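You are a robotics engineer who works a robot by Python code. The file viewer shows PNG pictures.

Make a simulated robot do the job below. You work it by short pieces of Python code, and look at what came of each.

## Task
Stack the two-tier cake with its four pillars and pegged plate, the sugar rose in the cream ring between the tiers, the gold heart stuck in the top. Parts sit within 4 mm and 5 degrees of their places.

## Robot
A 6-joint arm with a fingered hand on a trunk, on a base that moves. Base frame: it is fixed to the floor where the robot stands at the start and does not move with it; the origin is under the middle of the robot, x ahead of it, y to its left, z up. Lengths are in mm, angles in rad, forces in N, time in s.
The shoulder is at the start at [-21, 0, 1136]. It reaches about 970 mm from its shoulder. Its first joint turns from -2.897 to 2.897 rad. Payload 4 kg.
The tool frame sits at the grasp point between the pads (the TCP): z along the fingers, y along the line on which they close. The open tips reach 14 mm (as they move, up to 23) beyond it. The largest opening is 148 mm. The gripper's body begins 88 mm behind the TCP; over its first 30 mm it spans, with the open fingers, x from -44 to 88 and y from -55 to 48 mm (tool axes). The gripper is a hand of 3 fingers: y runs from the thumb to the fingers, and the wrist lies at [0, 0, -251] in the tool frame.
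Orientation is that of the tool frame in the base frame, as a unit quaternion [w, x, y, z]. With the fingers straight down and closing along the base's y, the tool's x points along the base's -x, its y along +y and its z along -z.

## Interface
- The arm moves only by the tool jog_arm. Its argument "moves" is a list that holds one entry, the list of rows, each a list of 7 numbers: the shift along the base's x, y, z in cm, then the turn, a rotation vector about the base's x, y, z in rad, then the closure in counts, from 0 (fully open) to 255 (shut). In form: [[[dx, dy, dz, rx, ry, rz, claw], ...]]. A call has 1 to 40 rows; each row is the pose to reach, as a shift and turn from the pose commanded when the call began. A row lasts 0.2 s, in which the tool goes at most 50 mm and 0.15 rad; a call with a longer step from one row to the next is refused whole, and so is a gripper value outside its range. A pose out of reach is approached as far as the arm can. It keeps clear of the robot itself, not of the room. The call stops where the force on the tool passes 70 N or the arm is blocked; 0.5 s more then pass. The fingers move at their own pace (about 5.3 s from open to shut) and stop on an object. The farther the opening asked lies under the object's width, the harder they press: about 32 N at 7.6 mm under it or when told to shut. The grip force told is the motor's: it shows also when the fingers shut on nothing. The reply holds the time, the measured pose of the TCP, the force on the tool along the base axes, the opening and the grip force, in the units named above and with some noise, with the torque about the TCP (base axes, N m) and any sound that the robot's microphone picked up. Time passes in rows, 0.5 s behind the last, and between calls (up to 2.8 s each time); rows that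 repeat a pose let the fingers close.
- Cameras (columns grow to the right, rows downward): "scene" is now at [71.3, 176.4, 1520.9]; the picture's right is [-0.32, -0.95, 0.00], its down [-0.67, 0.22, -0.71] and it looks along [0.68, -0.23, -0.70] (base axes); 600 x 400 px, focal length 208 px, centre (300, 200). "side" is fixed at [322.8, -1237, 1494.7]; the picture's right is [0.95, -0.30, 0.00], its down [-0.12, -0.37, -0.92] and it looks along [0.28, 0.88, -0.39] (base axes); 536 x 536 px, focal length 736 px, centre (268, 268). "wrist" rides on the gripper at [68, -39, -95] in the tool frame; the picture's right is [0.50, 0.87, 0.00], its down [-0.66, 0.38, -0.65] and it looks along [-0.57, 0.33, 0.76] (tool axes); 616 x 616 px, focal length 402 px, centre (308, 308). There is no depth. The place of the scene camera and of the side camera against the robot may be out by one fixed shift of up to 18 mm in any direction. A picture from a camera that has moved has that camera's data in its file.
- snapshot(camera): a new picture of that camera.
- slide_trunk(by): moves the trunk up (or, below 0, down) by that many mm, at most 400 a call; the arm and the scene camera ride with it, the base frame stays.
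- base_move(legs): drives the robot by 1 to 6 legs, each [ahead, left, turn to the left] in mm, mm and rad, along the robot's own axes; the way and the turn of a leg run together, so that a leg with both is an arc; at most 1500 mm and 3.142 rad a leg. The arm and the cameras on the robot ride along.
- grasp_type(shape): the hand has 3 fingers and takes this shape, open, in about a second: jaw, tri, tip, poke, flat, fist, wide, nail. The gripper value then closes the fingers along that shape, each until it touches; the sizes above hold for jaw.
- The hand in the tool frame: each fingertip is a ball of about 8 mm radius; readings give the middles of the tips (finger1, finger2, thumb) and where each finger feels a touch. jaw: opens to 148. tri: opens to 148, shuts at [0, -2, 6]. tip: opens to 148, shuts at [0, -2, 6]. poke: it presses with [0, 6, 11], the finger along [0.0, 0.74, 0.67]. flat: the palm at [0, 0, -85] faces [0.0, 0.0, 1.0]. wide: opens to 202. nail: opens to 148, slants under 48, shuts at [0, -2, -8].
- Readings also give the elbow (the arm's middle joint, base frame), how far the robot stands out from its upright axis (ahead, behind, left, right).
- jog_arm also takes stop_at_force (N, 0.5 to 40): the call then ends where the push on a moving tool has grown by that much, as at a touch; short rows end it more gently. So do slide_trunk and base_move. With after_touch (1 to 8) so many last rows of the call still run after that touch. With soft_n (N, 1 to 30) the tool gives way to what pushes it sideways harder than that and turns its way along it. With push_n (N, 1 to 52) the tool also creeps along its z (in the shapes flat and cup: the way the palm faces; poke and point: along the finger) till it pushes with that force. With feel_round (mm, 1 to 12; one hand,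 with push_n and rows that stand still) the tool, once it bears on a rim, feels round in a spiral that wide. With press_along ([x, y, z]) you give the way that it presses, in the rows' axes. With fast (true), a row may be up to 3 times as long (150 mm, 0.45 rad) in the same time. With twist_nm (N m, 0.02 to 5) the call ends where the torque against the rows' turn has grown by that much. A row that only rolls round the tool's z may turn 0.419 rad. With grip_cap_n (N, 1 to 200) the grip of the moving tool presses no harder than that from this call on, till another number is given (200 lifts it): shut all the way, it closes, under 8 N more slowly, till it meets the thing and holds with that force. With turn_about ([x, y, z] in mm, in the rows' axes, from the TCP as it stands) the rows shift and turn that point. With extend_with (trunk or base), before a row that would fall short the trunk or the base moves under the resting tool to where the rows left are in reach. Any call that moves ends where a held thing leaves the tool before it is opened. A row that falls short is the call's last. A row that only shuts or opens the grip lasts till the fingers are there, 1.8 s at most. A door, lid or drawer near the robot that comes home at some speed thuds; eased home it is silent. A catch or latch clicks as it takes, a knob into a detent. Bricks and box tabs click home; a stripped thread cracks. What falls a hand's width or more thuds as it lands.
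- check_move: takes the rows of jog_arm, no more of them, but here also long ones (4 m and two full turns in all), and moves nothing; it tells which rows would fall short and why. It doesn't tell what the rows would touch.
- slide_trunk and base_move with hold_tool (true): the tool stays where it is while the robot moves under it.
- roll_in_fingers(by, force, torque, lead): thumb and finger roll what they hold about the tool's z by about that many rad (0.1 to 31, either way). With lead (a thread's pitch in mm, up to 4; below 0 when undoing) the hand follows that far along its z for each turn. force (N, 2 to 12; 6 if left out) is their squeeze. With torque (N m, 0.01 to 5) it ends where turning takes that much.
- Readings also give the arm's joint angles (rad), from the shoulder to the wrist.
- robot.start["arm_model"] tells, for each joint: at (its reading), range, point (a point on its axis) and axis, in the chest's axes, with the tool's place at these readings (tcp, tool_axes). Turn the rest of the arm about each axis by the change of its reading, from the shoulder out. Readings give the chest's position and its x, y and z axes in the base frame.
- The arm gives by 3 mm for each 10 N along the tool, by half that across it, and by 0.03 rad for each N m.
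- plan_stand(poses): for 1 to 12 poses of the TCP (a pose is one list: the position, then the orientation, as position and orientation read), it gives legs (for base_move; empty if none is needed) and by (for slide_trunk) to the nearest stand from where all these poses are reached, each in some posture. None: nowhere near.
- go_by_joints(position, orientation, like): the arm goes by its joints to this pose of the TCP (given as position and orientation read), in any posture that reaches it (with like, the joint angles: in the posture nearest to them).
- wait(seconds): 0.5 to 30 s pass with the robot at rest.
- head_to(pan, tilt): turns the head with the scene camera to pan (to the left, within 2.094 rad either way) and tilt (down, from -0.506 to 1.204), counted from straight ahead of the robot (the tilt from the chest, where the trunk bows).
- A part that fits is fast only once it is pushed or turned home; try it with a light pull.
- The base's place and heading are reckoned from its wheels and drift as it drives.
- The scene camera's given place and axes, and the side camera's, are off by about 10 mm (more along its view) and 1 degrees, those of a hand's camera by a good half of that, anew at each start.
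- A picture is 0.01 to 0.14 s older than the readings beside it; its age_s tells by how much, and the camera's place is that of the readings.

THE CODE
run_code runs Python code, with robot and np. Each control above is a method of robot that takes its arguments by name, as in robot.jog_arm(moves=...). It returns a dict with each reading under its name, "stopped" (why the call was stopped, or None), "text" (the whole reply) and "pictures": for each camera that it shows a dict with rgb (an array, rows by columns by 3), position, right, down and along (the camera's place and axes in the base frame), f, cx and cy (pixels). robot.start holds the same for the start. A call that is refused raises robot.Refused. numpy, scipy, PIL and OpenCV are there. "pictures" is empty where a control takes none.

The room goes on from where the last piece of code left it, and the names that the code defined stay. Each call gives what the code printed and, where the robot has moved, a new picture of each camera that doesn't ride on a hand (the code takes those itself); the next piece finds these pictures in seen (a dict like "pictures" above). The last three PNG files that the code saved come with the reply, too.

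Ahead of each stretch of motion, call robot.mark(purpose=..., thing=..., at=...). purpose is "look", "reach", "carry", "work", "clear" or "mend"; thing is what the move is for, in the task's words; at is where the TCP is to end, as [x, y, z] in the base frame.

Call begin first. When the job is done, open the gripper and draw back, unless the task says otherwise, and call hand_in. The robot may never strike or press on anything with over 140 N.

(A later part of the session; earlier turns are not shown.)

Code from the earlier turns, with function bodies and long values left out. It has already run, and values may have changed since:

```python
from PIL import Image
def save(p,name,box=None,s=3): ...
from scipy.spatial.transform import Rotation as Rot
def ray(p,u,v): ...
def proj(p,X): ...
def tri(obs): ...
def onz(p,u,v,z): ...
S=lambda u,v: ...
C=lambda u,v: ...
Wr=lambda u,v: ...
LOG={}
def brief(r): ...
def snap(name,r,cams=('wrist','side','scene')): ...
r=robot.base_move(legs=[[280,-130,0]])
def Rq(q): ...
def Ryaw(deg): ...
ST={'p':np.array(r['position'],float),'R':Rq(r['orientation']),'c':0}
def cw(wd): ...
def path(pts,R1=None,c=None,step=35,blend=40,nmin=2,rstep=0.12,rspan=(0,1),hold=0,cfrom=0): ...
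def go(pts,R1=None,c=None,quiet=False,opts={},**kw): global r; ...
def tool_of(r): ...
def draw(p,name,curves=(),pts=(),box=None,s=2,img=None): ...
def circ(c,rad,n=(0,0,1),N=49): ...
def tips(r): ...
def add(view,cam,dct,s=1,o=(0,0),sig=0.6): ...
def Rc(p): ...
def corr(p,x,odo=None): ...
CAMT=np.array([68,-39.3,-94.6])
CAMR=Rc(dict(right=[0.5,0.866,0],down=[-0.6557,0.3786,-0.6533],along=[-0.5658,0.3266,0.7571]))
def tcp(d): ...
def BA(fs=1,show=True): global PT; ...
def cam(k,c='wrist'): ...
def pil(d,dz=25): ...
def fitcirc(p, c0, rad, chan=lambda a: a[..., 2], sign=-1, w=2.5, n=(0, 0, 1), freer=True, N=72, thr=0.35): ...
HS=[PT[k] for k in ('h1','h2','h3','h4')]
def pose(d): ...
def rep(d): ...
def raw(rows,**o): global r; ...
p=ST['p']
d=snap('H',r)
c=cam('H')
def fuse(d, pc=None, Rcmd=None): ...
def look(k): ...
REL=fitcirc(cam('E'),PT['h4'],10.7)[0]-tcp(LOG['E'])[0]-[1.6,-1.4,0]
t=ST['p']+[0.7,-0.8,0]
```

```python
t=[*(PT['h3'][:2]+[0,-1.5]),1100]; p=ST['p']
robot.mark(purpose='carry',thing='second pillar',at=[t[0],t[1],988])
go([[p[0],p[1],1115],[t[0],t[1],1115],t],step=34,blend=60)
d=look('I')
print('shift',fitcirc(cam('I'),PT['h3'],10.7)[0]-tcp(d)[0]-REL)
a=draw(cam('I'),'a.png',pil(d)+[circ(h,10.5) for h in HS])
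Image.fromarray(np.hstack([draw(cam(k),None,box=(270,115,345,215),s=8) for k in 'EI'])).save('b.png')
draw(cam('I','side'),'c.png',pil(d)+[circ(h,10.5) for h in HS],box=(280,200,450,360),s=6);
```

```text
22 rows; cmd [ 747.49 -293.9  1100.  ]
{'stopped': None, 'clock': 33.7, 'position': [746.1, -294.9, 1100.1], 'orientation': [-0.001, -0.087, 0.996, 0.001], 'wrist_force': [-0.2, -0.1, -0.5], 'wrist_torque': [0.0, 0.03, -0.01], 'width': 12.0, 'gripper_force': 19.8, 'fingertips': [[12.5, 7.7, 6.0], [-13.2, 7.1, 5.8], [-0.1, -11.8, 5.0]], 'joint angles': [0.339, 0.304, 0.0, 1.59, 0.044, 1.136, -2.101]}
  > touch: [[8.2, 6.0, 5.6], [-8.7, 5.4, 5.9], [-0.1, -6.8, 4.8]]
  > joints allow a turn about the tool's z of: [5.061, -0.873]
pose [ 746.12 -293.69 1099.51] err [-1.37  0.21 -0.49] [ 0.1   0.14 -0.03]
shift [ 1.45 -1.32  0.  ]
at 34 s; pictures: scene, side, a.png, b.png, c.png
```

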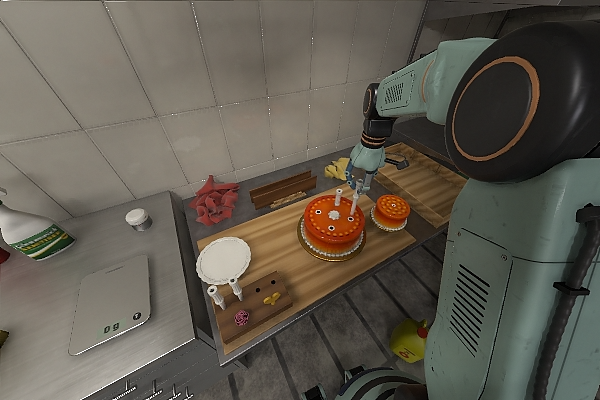

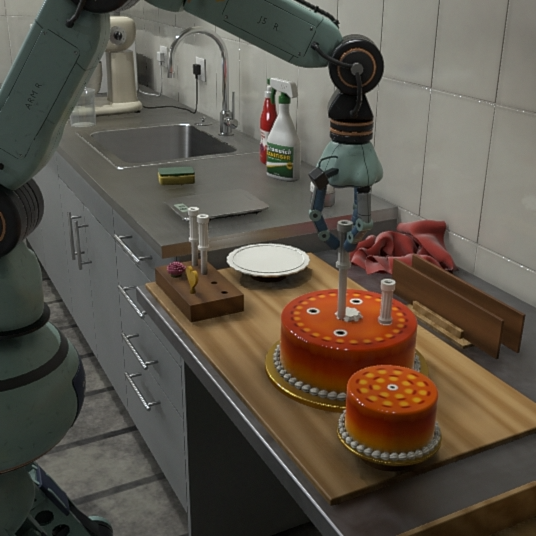

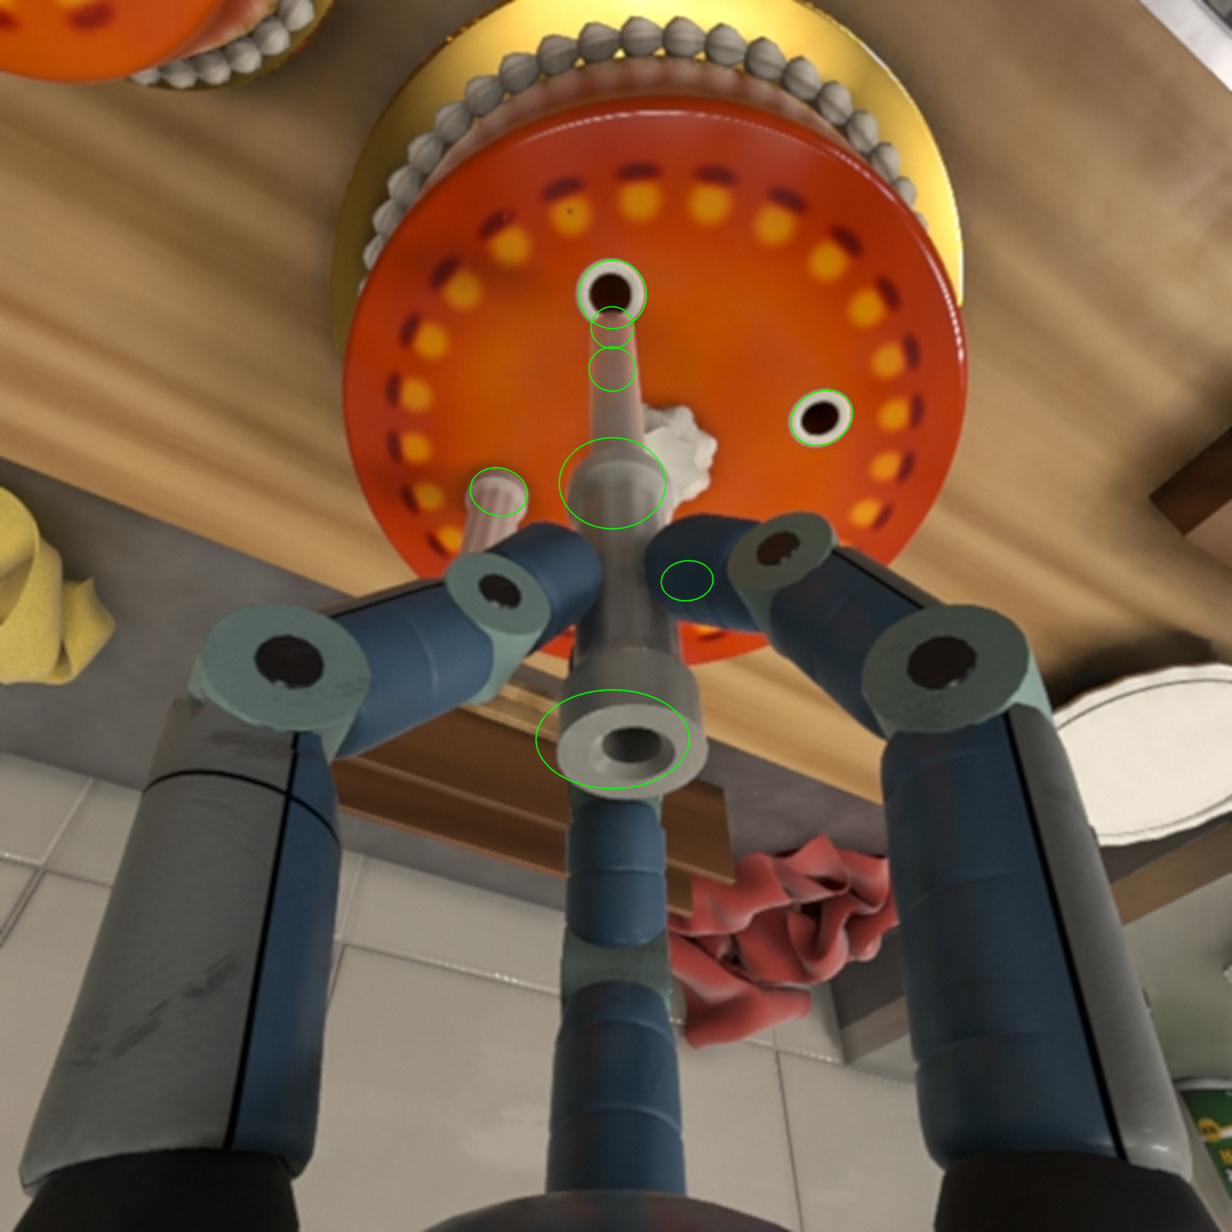

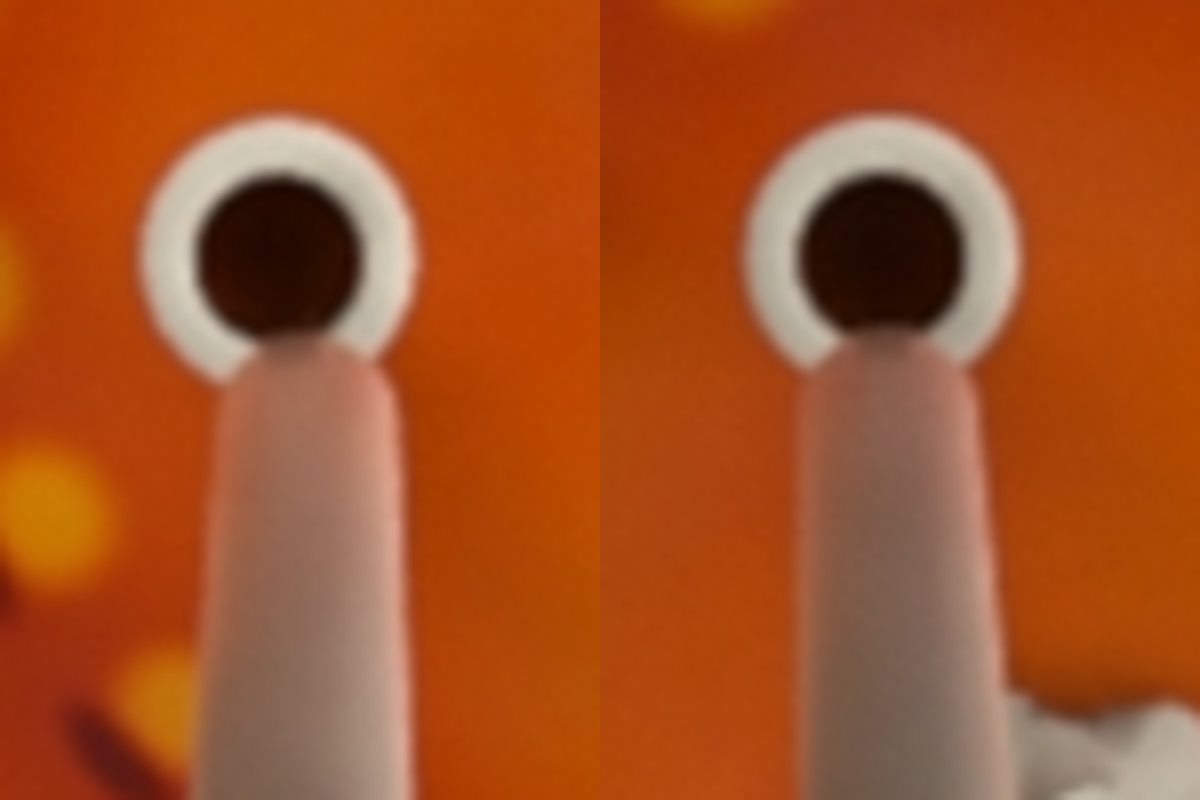

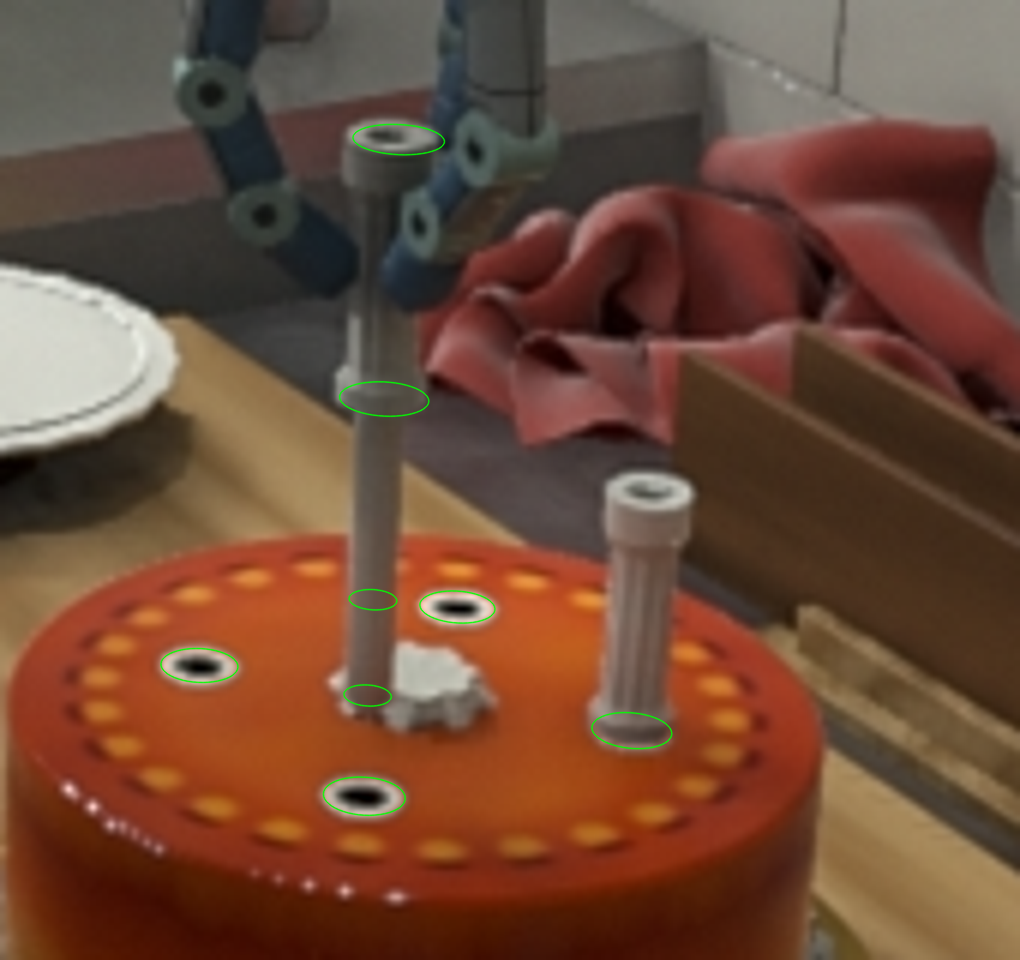

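```python
p=ST['p'].copy(); t=[p[0]+1.0,p[1]-3.0,983]
robot.mark(purpose='work',thing='second pillar',at=[t[0],t[1],988])
go([[p[0],p[1],1065],t],step=22,blend=5,opts=dict(stop_at_force=10))
d=snap('J',r); rep(d); fuse(d)
a=draw(cam('J'),'a.png',pil(d)[:2]+[circ(h,10.5) for h in HS],box=(150,100,616,450),s=2)
draw(cam('J','side'),'b.png',box=(280,250,450,360),s=6);
```

```text
8 rows; cmd [ 747.7 -297.8  991. ]
{'stopped': "stopped in row 8: the force on the tool changed by as much as was asked; the commanded pose now lies on the row's line, as far along as the tool got", 'clock': 39.1, 'position': [747.7, -297.8, 991.0], 'orientation': [-0.002, -0.087, 0.996, 0.001], 'wrist_force': [-1.3, -0.5, 2.7], 'wrist_torque': [0.02, 0.04, 0.02], 'width': 12.2, 'gripper_force': 20.3, 'fingertips': [[11.9, 7.5, 5.6], [-11.9, 6.6, 6.0], [-0.1, -11.8, 5.0]], 'joint angles': [0.335, 0.44, 0.0, 1.714, 0.052, 0.878, -2.112]}
  > touch: [[8.5, 5.4, 6.9], [-7.9, 5.7, 5.4], [-0.1, -7.2, 5.2]]
  > joints allow a turn about the tool's z of: [5.061, -0.873]
  > stopped in row 8: the force on the tool changed by as much as was asked; the commanded pose now lies on the row's line, as far along as the tool got
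pose [ 747.41 -297.19  990.41] err [-0.29  0.61 -0.59] [ 0.06  0.22 -0.07]
at 39 s; pictures: scene, side, a.png, b.png
```

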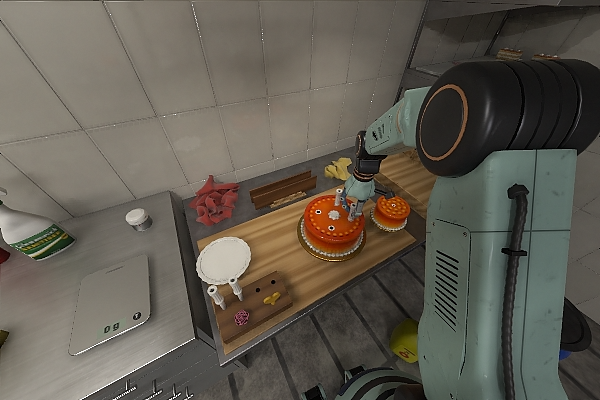

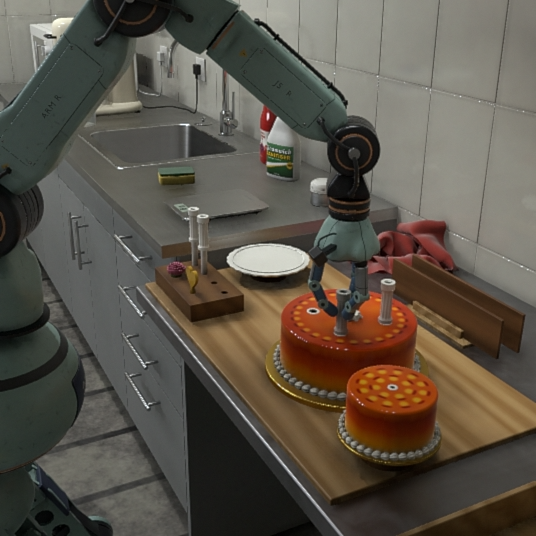

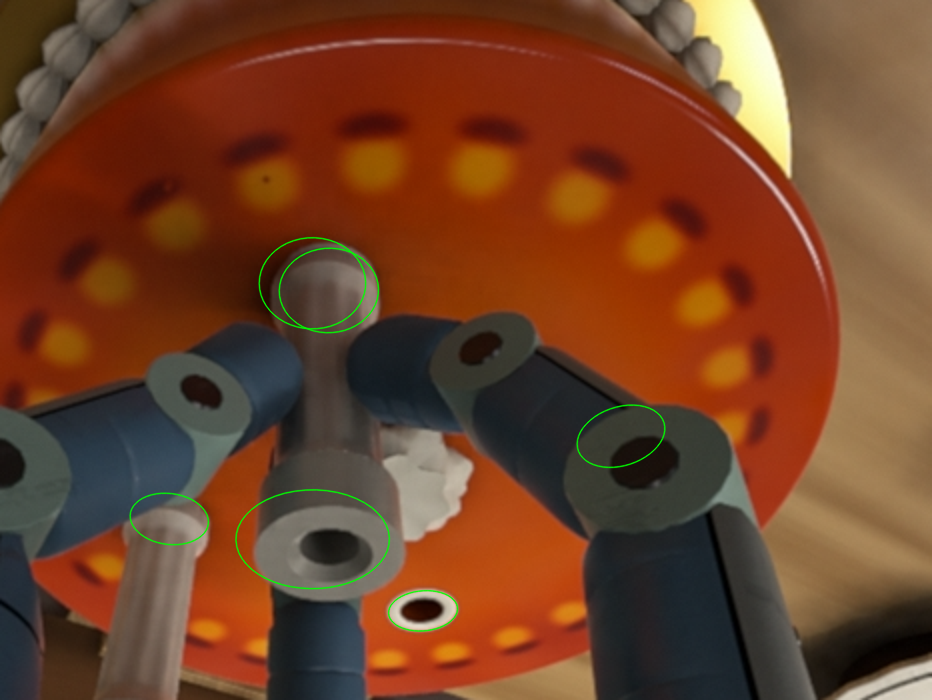

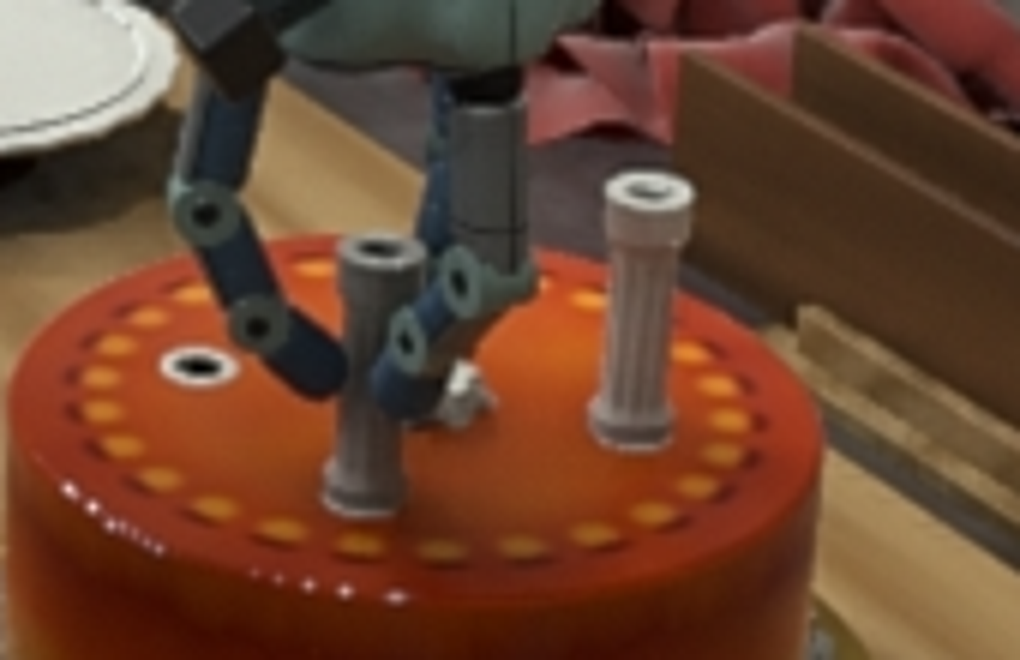

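```python
cs=cam('J','side')
HSIDE={n:fitcirc(cam('B','side'),[*PT[n][:2],945.4],10.7,w=3)[0] for n in ('h1','h2','h3','h4')}
def height(cs,n,u,v):
    o,dd=ray(cs,u,v); h=HSIDE[n]; s=(h-o)[:2]@dd[:2]/(dd[:2]@dd[:2]); return o+dd*s-h
print(height(cs,'h3',280+380/6,250+248/6),height(cs,'h4',280+649/6,250+191/6))
draw(cs,'b.png',[circ(HSIDE[n]+[0,0,68],11) for n in ('h3','h4')],box=(320,270,410,345),s=13);
```

```text
[ 0.94 -0.41 70.64] [-0.3   0.16 69.74]
at 39 s; pictures: b.png
```

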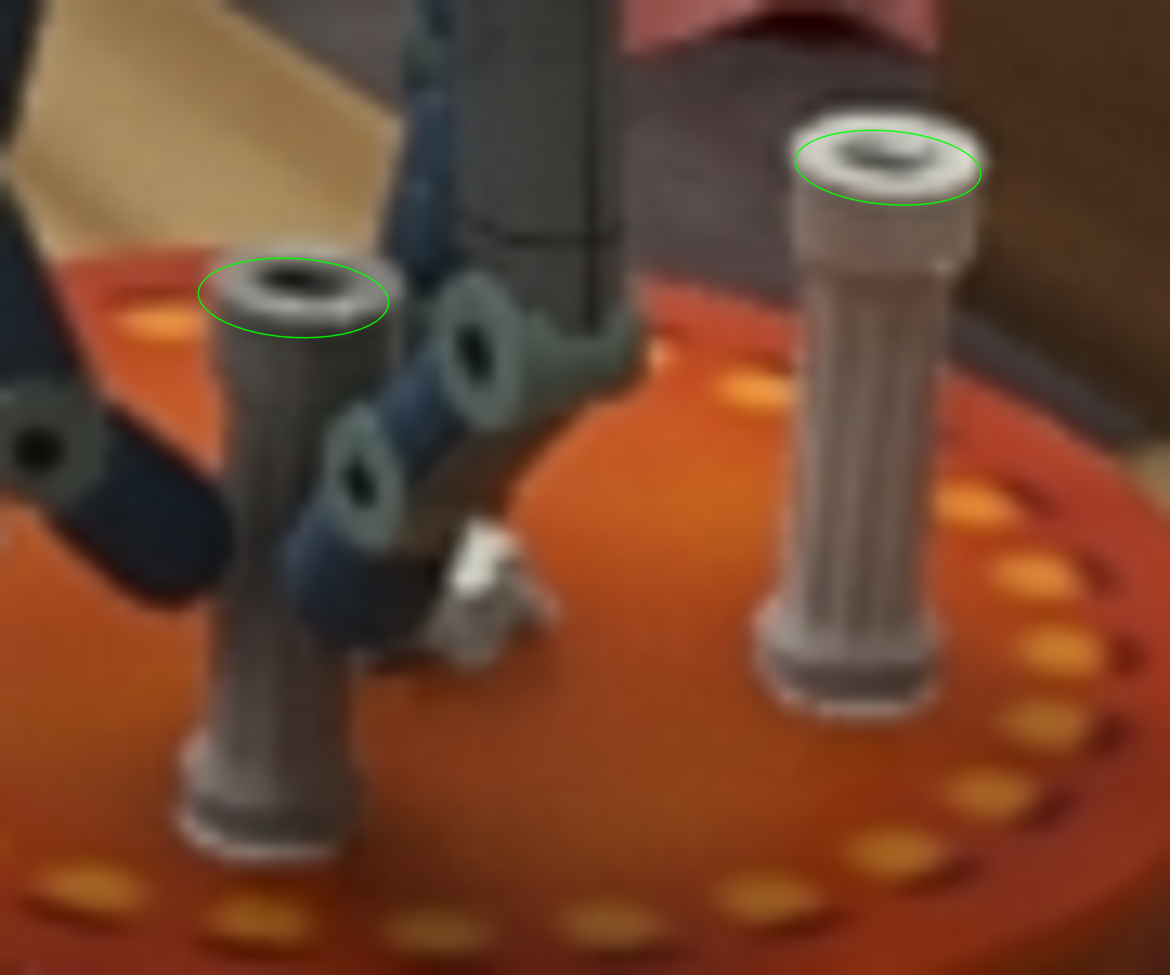

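```python
robot.mark(purpose='clear',thing='second pillar',at=[747,-297,991])
raw([[-0.8,0.3,0,cw(38)]]); print(r['stopped'],r['width'],r['wrist_force'])
if r['width']<33: raw([[0,0,0,cw(38)]]); print(r['stopped'],r['width'],r['wrist_force'])
assert r['width']>33
d=snap('J2',r); rep(d); ST['p']=(pose(d)[0]+pose(LOG['J'])[0]+[-0.8,0.3,-1])/2
t=[PT['p2'][0]+0.3,PT['p2'][1]-0.7,985]; p=ST['p']
robot.mark(purpose='reach',thing='third pillar',at=t)
go([[p[0],p[1],1080],[t[0],t[1],1080],t],step=38,blend=45)
d=look('K')
c=cam('K')
a=draw(c,'a.png',pil(d)[:3],box=(150,130,480,450),s=3)
print(fitcirc(c,PT['p2'],11.1,w=1.5)[0]-tcp(d)[0])
save(c,'b.png',None,2)
```

```text
None 38.8 [0.1, 0.3, 0.7]
pose [ 746.1  -297.03  989.81] err [-0.8   0.47 -1.19] [ 0.    0.15 -0.05]
24 rows; cmd [623.85 120.54 985.  ]
{'stopped': None, 'clock': 45.4, 'position': [623.8, 120.9, 984.9], 'orientation': [-0.002, -0.087, 0.996, 0.0], 'wrist_force': [0.6, -0.5, -0.4], 'wrist_torque': [-0.02, 0.02, 0.01], 'width': 39.0, 'gripper_force': 0.0, 'fingertips': [[22.8, 14.2, 6.4], [-23.4, 14.1, 6.2], [0.1, -27.1, 5.3]], 'joint angles': [-0.623, 0.311, 0.0, 1.991, -0.101, 0.747, -1.051]}
  > joints allow a turn about the tool's z of: [4.014, -1.92]
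pose [623.65 121.19 984.28] err [-0.21  0.65 -0.72] [ 0.02  0.16 -0.08]
[ 0.02 -0.18 25.43]
at 45 s; pictures: scene, side, a.png, b.png
```

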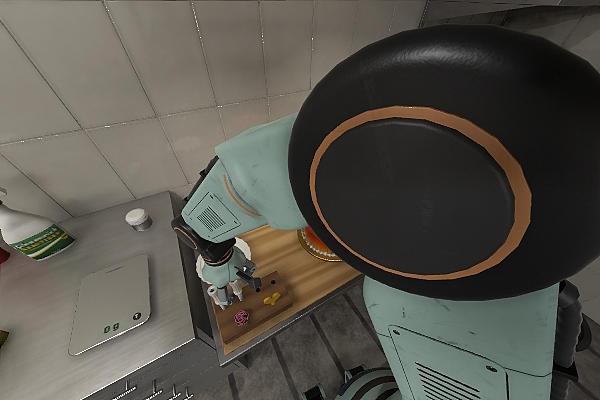

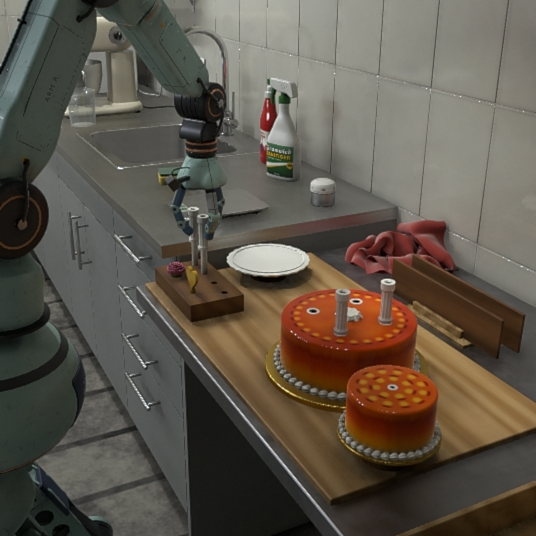

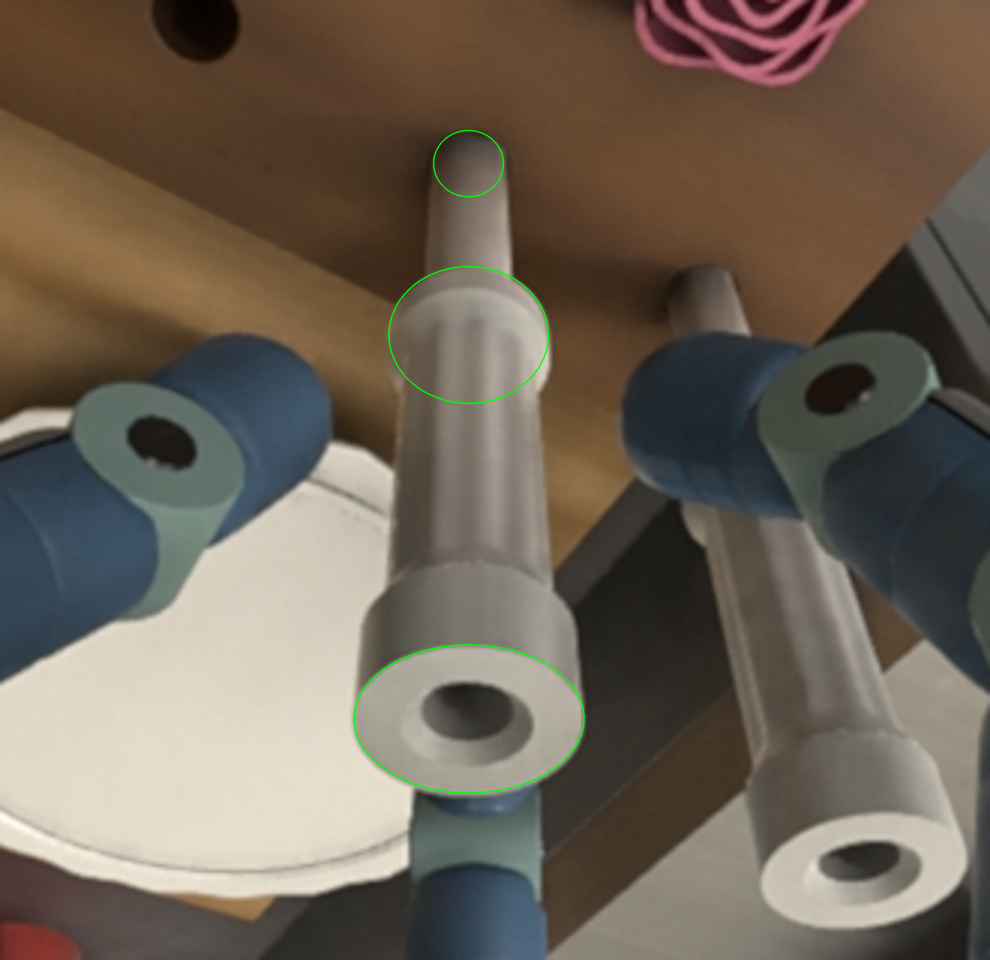

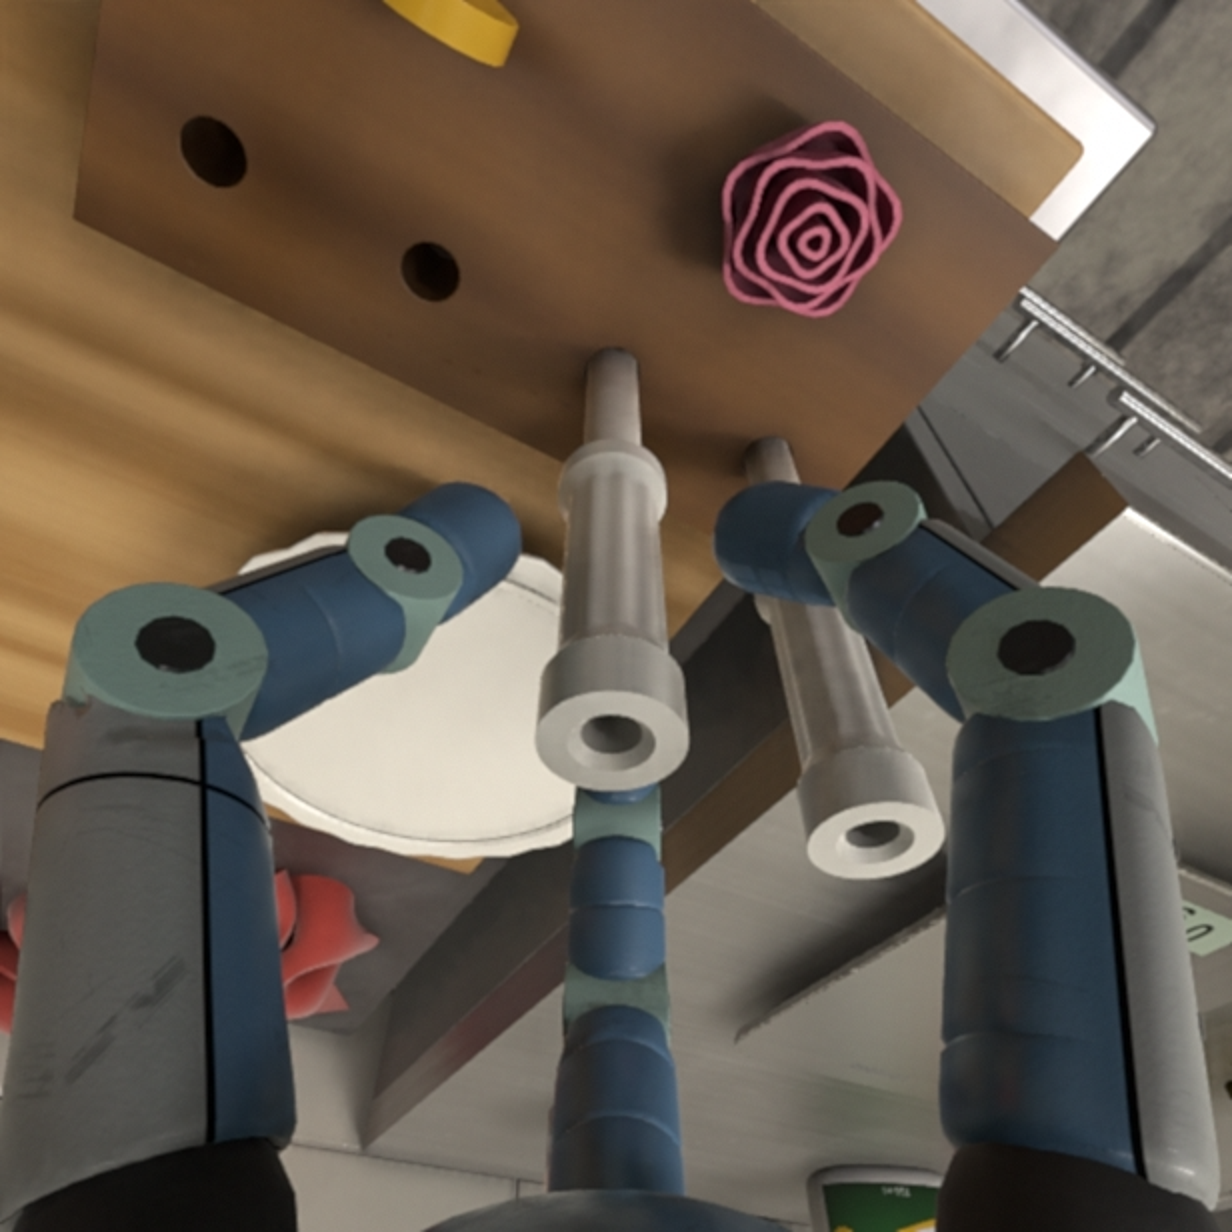

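```python
raw([[0,0,0,255]]); brief(r)
assert 9<r['width']<19
t=[*(PT['h1'][:2]+[0.2,-2]),1100]; p=ST['p']
robot.mark(purpose='carry',thing='third pillar',at=[t[0],t[1],990])
go([[p[0],p[1],1115],[t[0],t[1],1115],t],step=34,blend=60)
d=look('L')
print('shift',fitcirc(cam('L'),PT['h1'],10.7)[0]-tcp(d)[0]-REL)
a=draw(cam('L'),'a.png',pil(d)+[circ(h,10.5) for h in HS])
Image.fromarray(np.hstack([draw(cam(k),None,box=(270,115,345,215),s=6) for k in 'EIL'])).save('b.png')
draw(cam('L','side'),'c.png',pil(d)+[circ(h,10.5) for h in HS],box=(280,185,450,345),s=6);
```

```text
{'stopped': None, 'clock': 47.2, 'position': [623.7, 120.9, 985.3], 'orientation': [-0.001, -0.087, 0.996, 0.0], 'wrist_force': [0.3, -0.2, 0.3], 'wrist_torque': [0.0, -0.02, -0.02], 'width': 16.2, 'gripper_force': 19.6, 'fingertips': [[11.5, 7.2, 4.8], [-9.8, 5.7, 4.6], [-0.2, -15.0, 4.5]], 'joint angles': [-0.625, 0.309, 0.0, 1.991, -0.103, 0.747, -1.051]}
  > mean force: [0.09, -0.02, -0.11]
  > touch: [[8.9, 4.1, 5.3], [-6.1, 3.1, 4.6], [1.8, -9.9, 5.4]]
  > joints allow a turn about the tool's z of: [4.014, -1.92]
22 rows; cmd [ 815.68 -197.59 1100.  ]
{'stopped': None, 'clock': 51.9, 'position': [815.9, -197.0, 1100.4], 'orientation': [-0.001, -0.087, 0.996, 0.001], 'wrist_force': [0.3, 0.1, -0.6], 'wrist_torque': [-0.01, -0.02, -0.01], 'width': 16.6, 'gripper_force': 19.2, 'fingertips': [[11.7, 5.7, 4.9], [-10.1, 4.6, 3.4], [-0.9, -16.1, 5.0]], 'joint angles': [0.122, 0.422, 0.0, 1.389, 0.016, 1.213, -1.873]}
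  > touch: [[8.6, 2.1, 4.7], [-6.3, 1.2, 5.0], [1.4, -11.0, 4.6]]
  > joints allow a turn about the tool's z of: [4.887, -1.047]
pose [ 816.22 -196.75 1099.86] err [ 0.54  0.84 -0.14] [ 0.08  0.12 -0.06]
shift [ 0.7  -1.02  0.42]
at 52 s; pictures: scene, side, a.png, b.png, c.png
```

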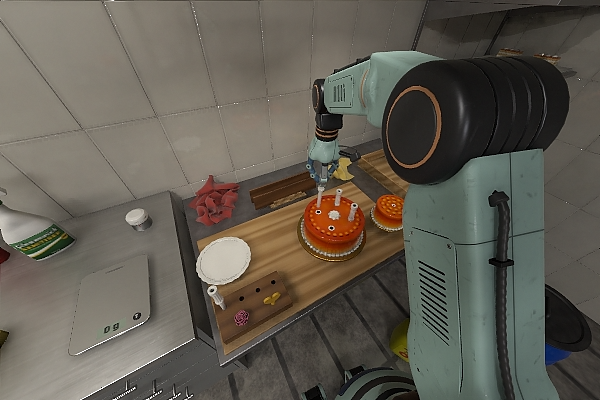

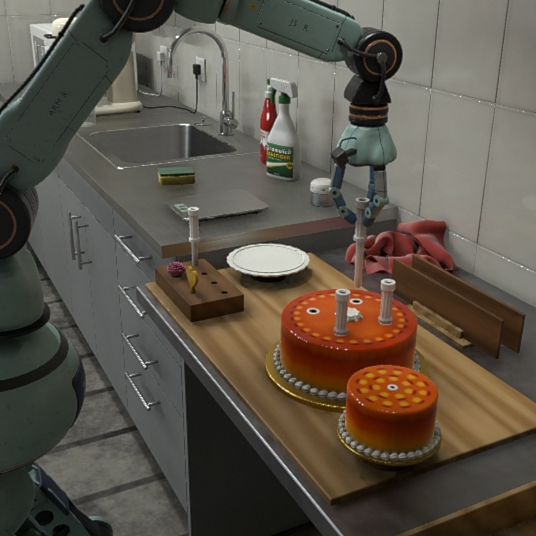

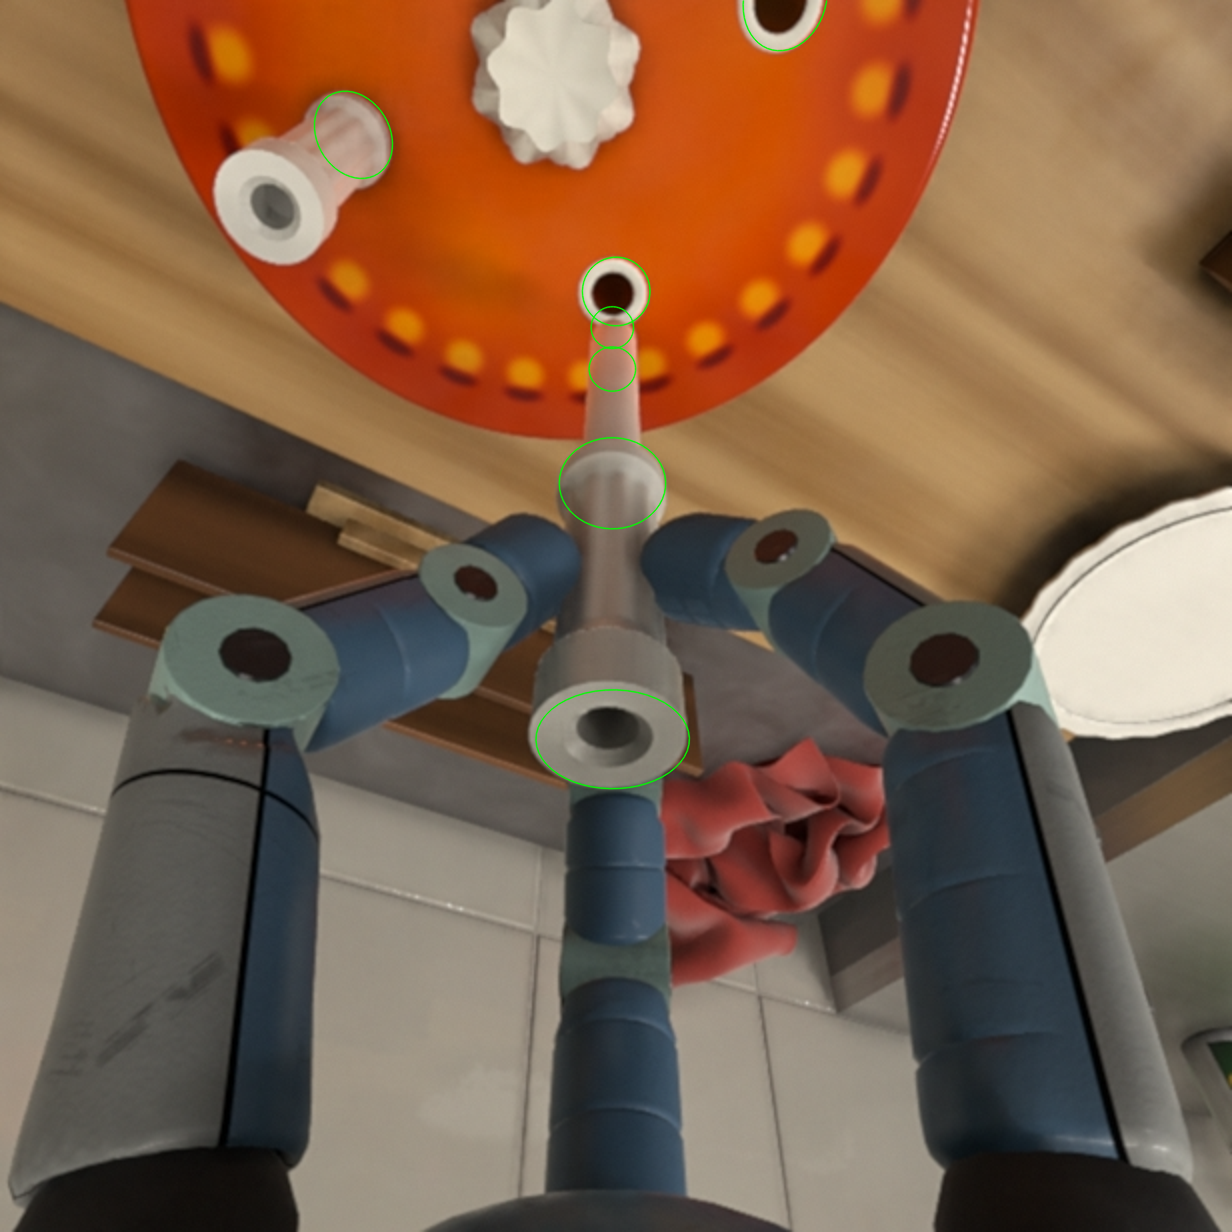

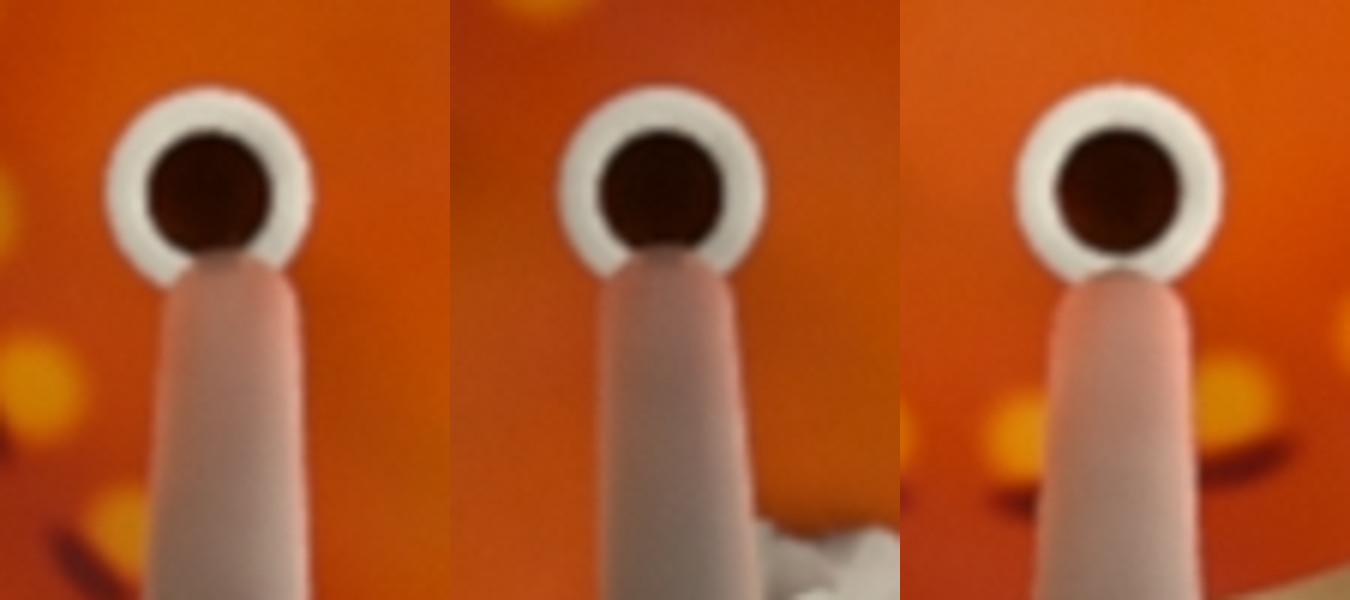

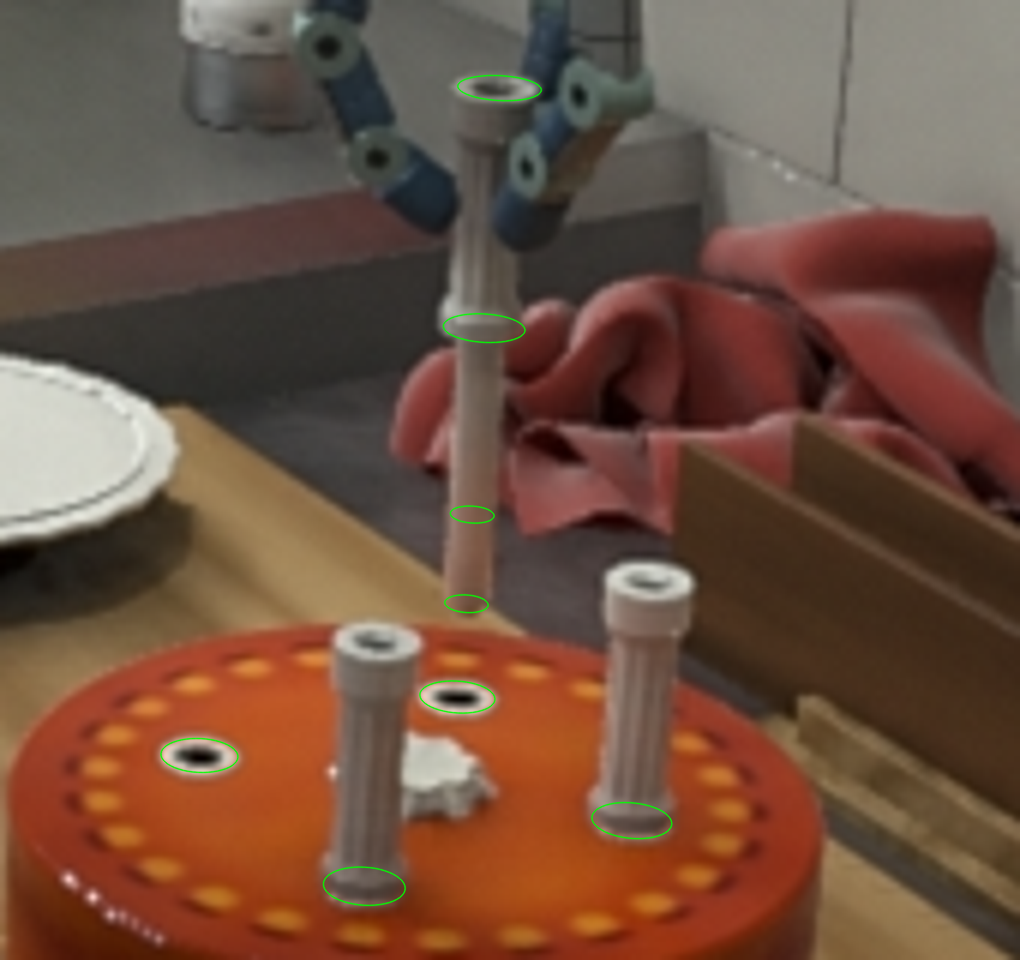

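```python
p=ST['p'].copy(); t=[p[0]+0.2,p[1]-0.3,983]
robot.mark(purpose='work',thing='third pillar',at=[t[0],t[1],990])
go([[p[0]-1.4,p[1]-1.4,1078],t],step=22,blend=5,opts=dict(stop_at_force=10))
d=snap('M',r); rep(d); fuse(d)
a=draw(cam('M'),'a.png',pil(d)[:2]+[circ(h,10.5) for h in HS],box=(0,0,616,450),s=1.5)
draw(cam('M','side'),'b.png',[circ(HSIDE[n]+[0,0,70],11) for n in ('h1','h3','h4')],box=(300,245,410,345),s=9);
# rose views
ims=[]
for k in 'BCK':
    u,v=proj(cam(k),[567,125,905]).astype(int); ims.append(draw(cam(k),None,box=(u-55,v-55,u+55,v+55),s=4)); print(k,u-55,v-55)
u,v=proj(cam('B','side'),[567,125,905]).astype(int); print(u-20,v-20); ims.append(draw(cam('B','side'),None,box=(u-20,v-20,u+20,v+20),s=11))
Image.fromarray(np.vstack([np.hstack(ims[:2]),np.hstack(ims[2:])])).save('c.png')
```

```text
8 rows; cmd [ 814.5 -196.4  988.9]
{'stopped': "stopped in row 8: the force on the tool changed by as much as was asked; the commanded pose now lies on the row's line, as far along as the tool got", 'clock': 57.4, 'position': [814.5, -196.4, 988.9], 'orientation': [-0.001, -0.087, 0.996, 0.0], 'wrist_force': [0.7, -0.1, 2.4], 'wrist_torque': [-0.03, -0.02, -0.01], 'width': 16.9, 'gripper_force': 20.1, 'fingertips': [[12.5, 5.8, 5.4], [-10.1, 4.6, 3.4], [-0.9, -16.1, 5.0]], 'joint angles': [0.119, 0.536, 0.0, 1.532, 0.017, 0.955, -1.874]}
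  > touch: [[8.2, 2.6, 5.3], [-5.5, 2.8, 4.1], [0.9, -11.2, 4.8]]
  > joints allow a turn about the tool's z of: [4.887, -1.047]
  > stopped in row 8: the force on the tool changed by as much as was asked; the commanded pose now lies on the row's line, as far along as the tool got
pose [ 815.05 -196.59  989.08] err [ 0.55 -0.19  0.18] [-0.01  0.11 -0.09]
B 453 87
C 504 162
K 346 55
156 247
at 57 s; pictures: scene, side, a.png, b.png, c.png
```

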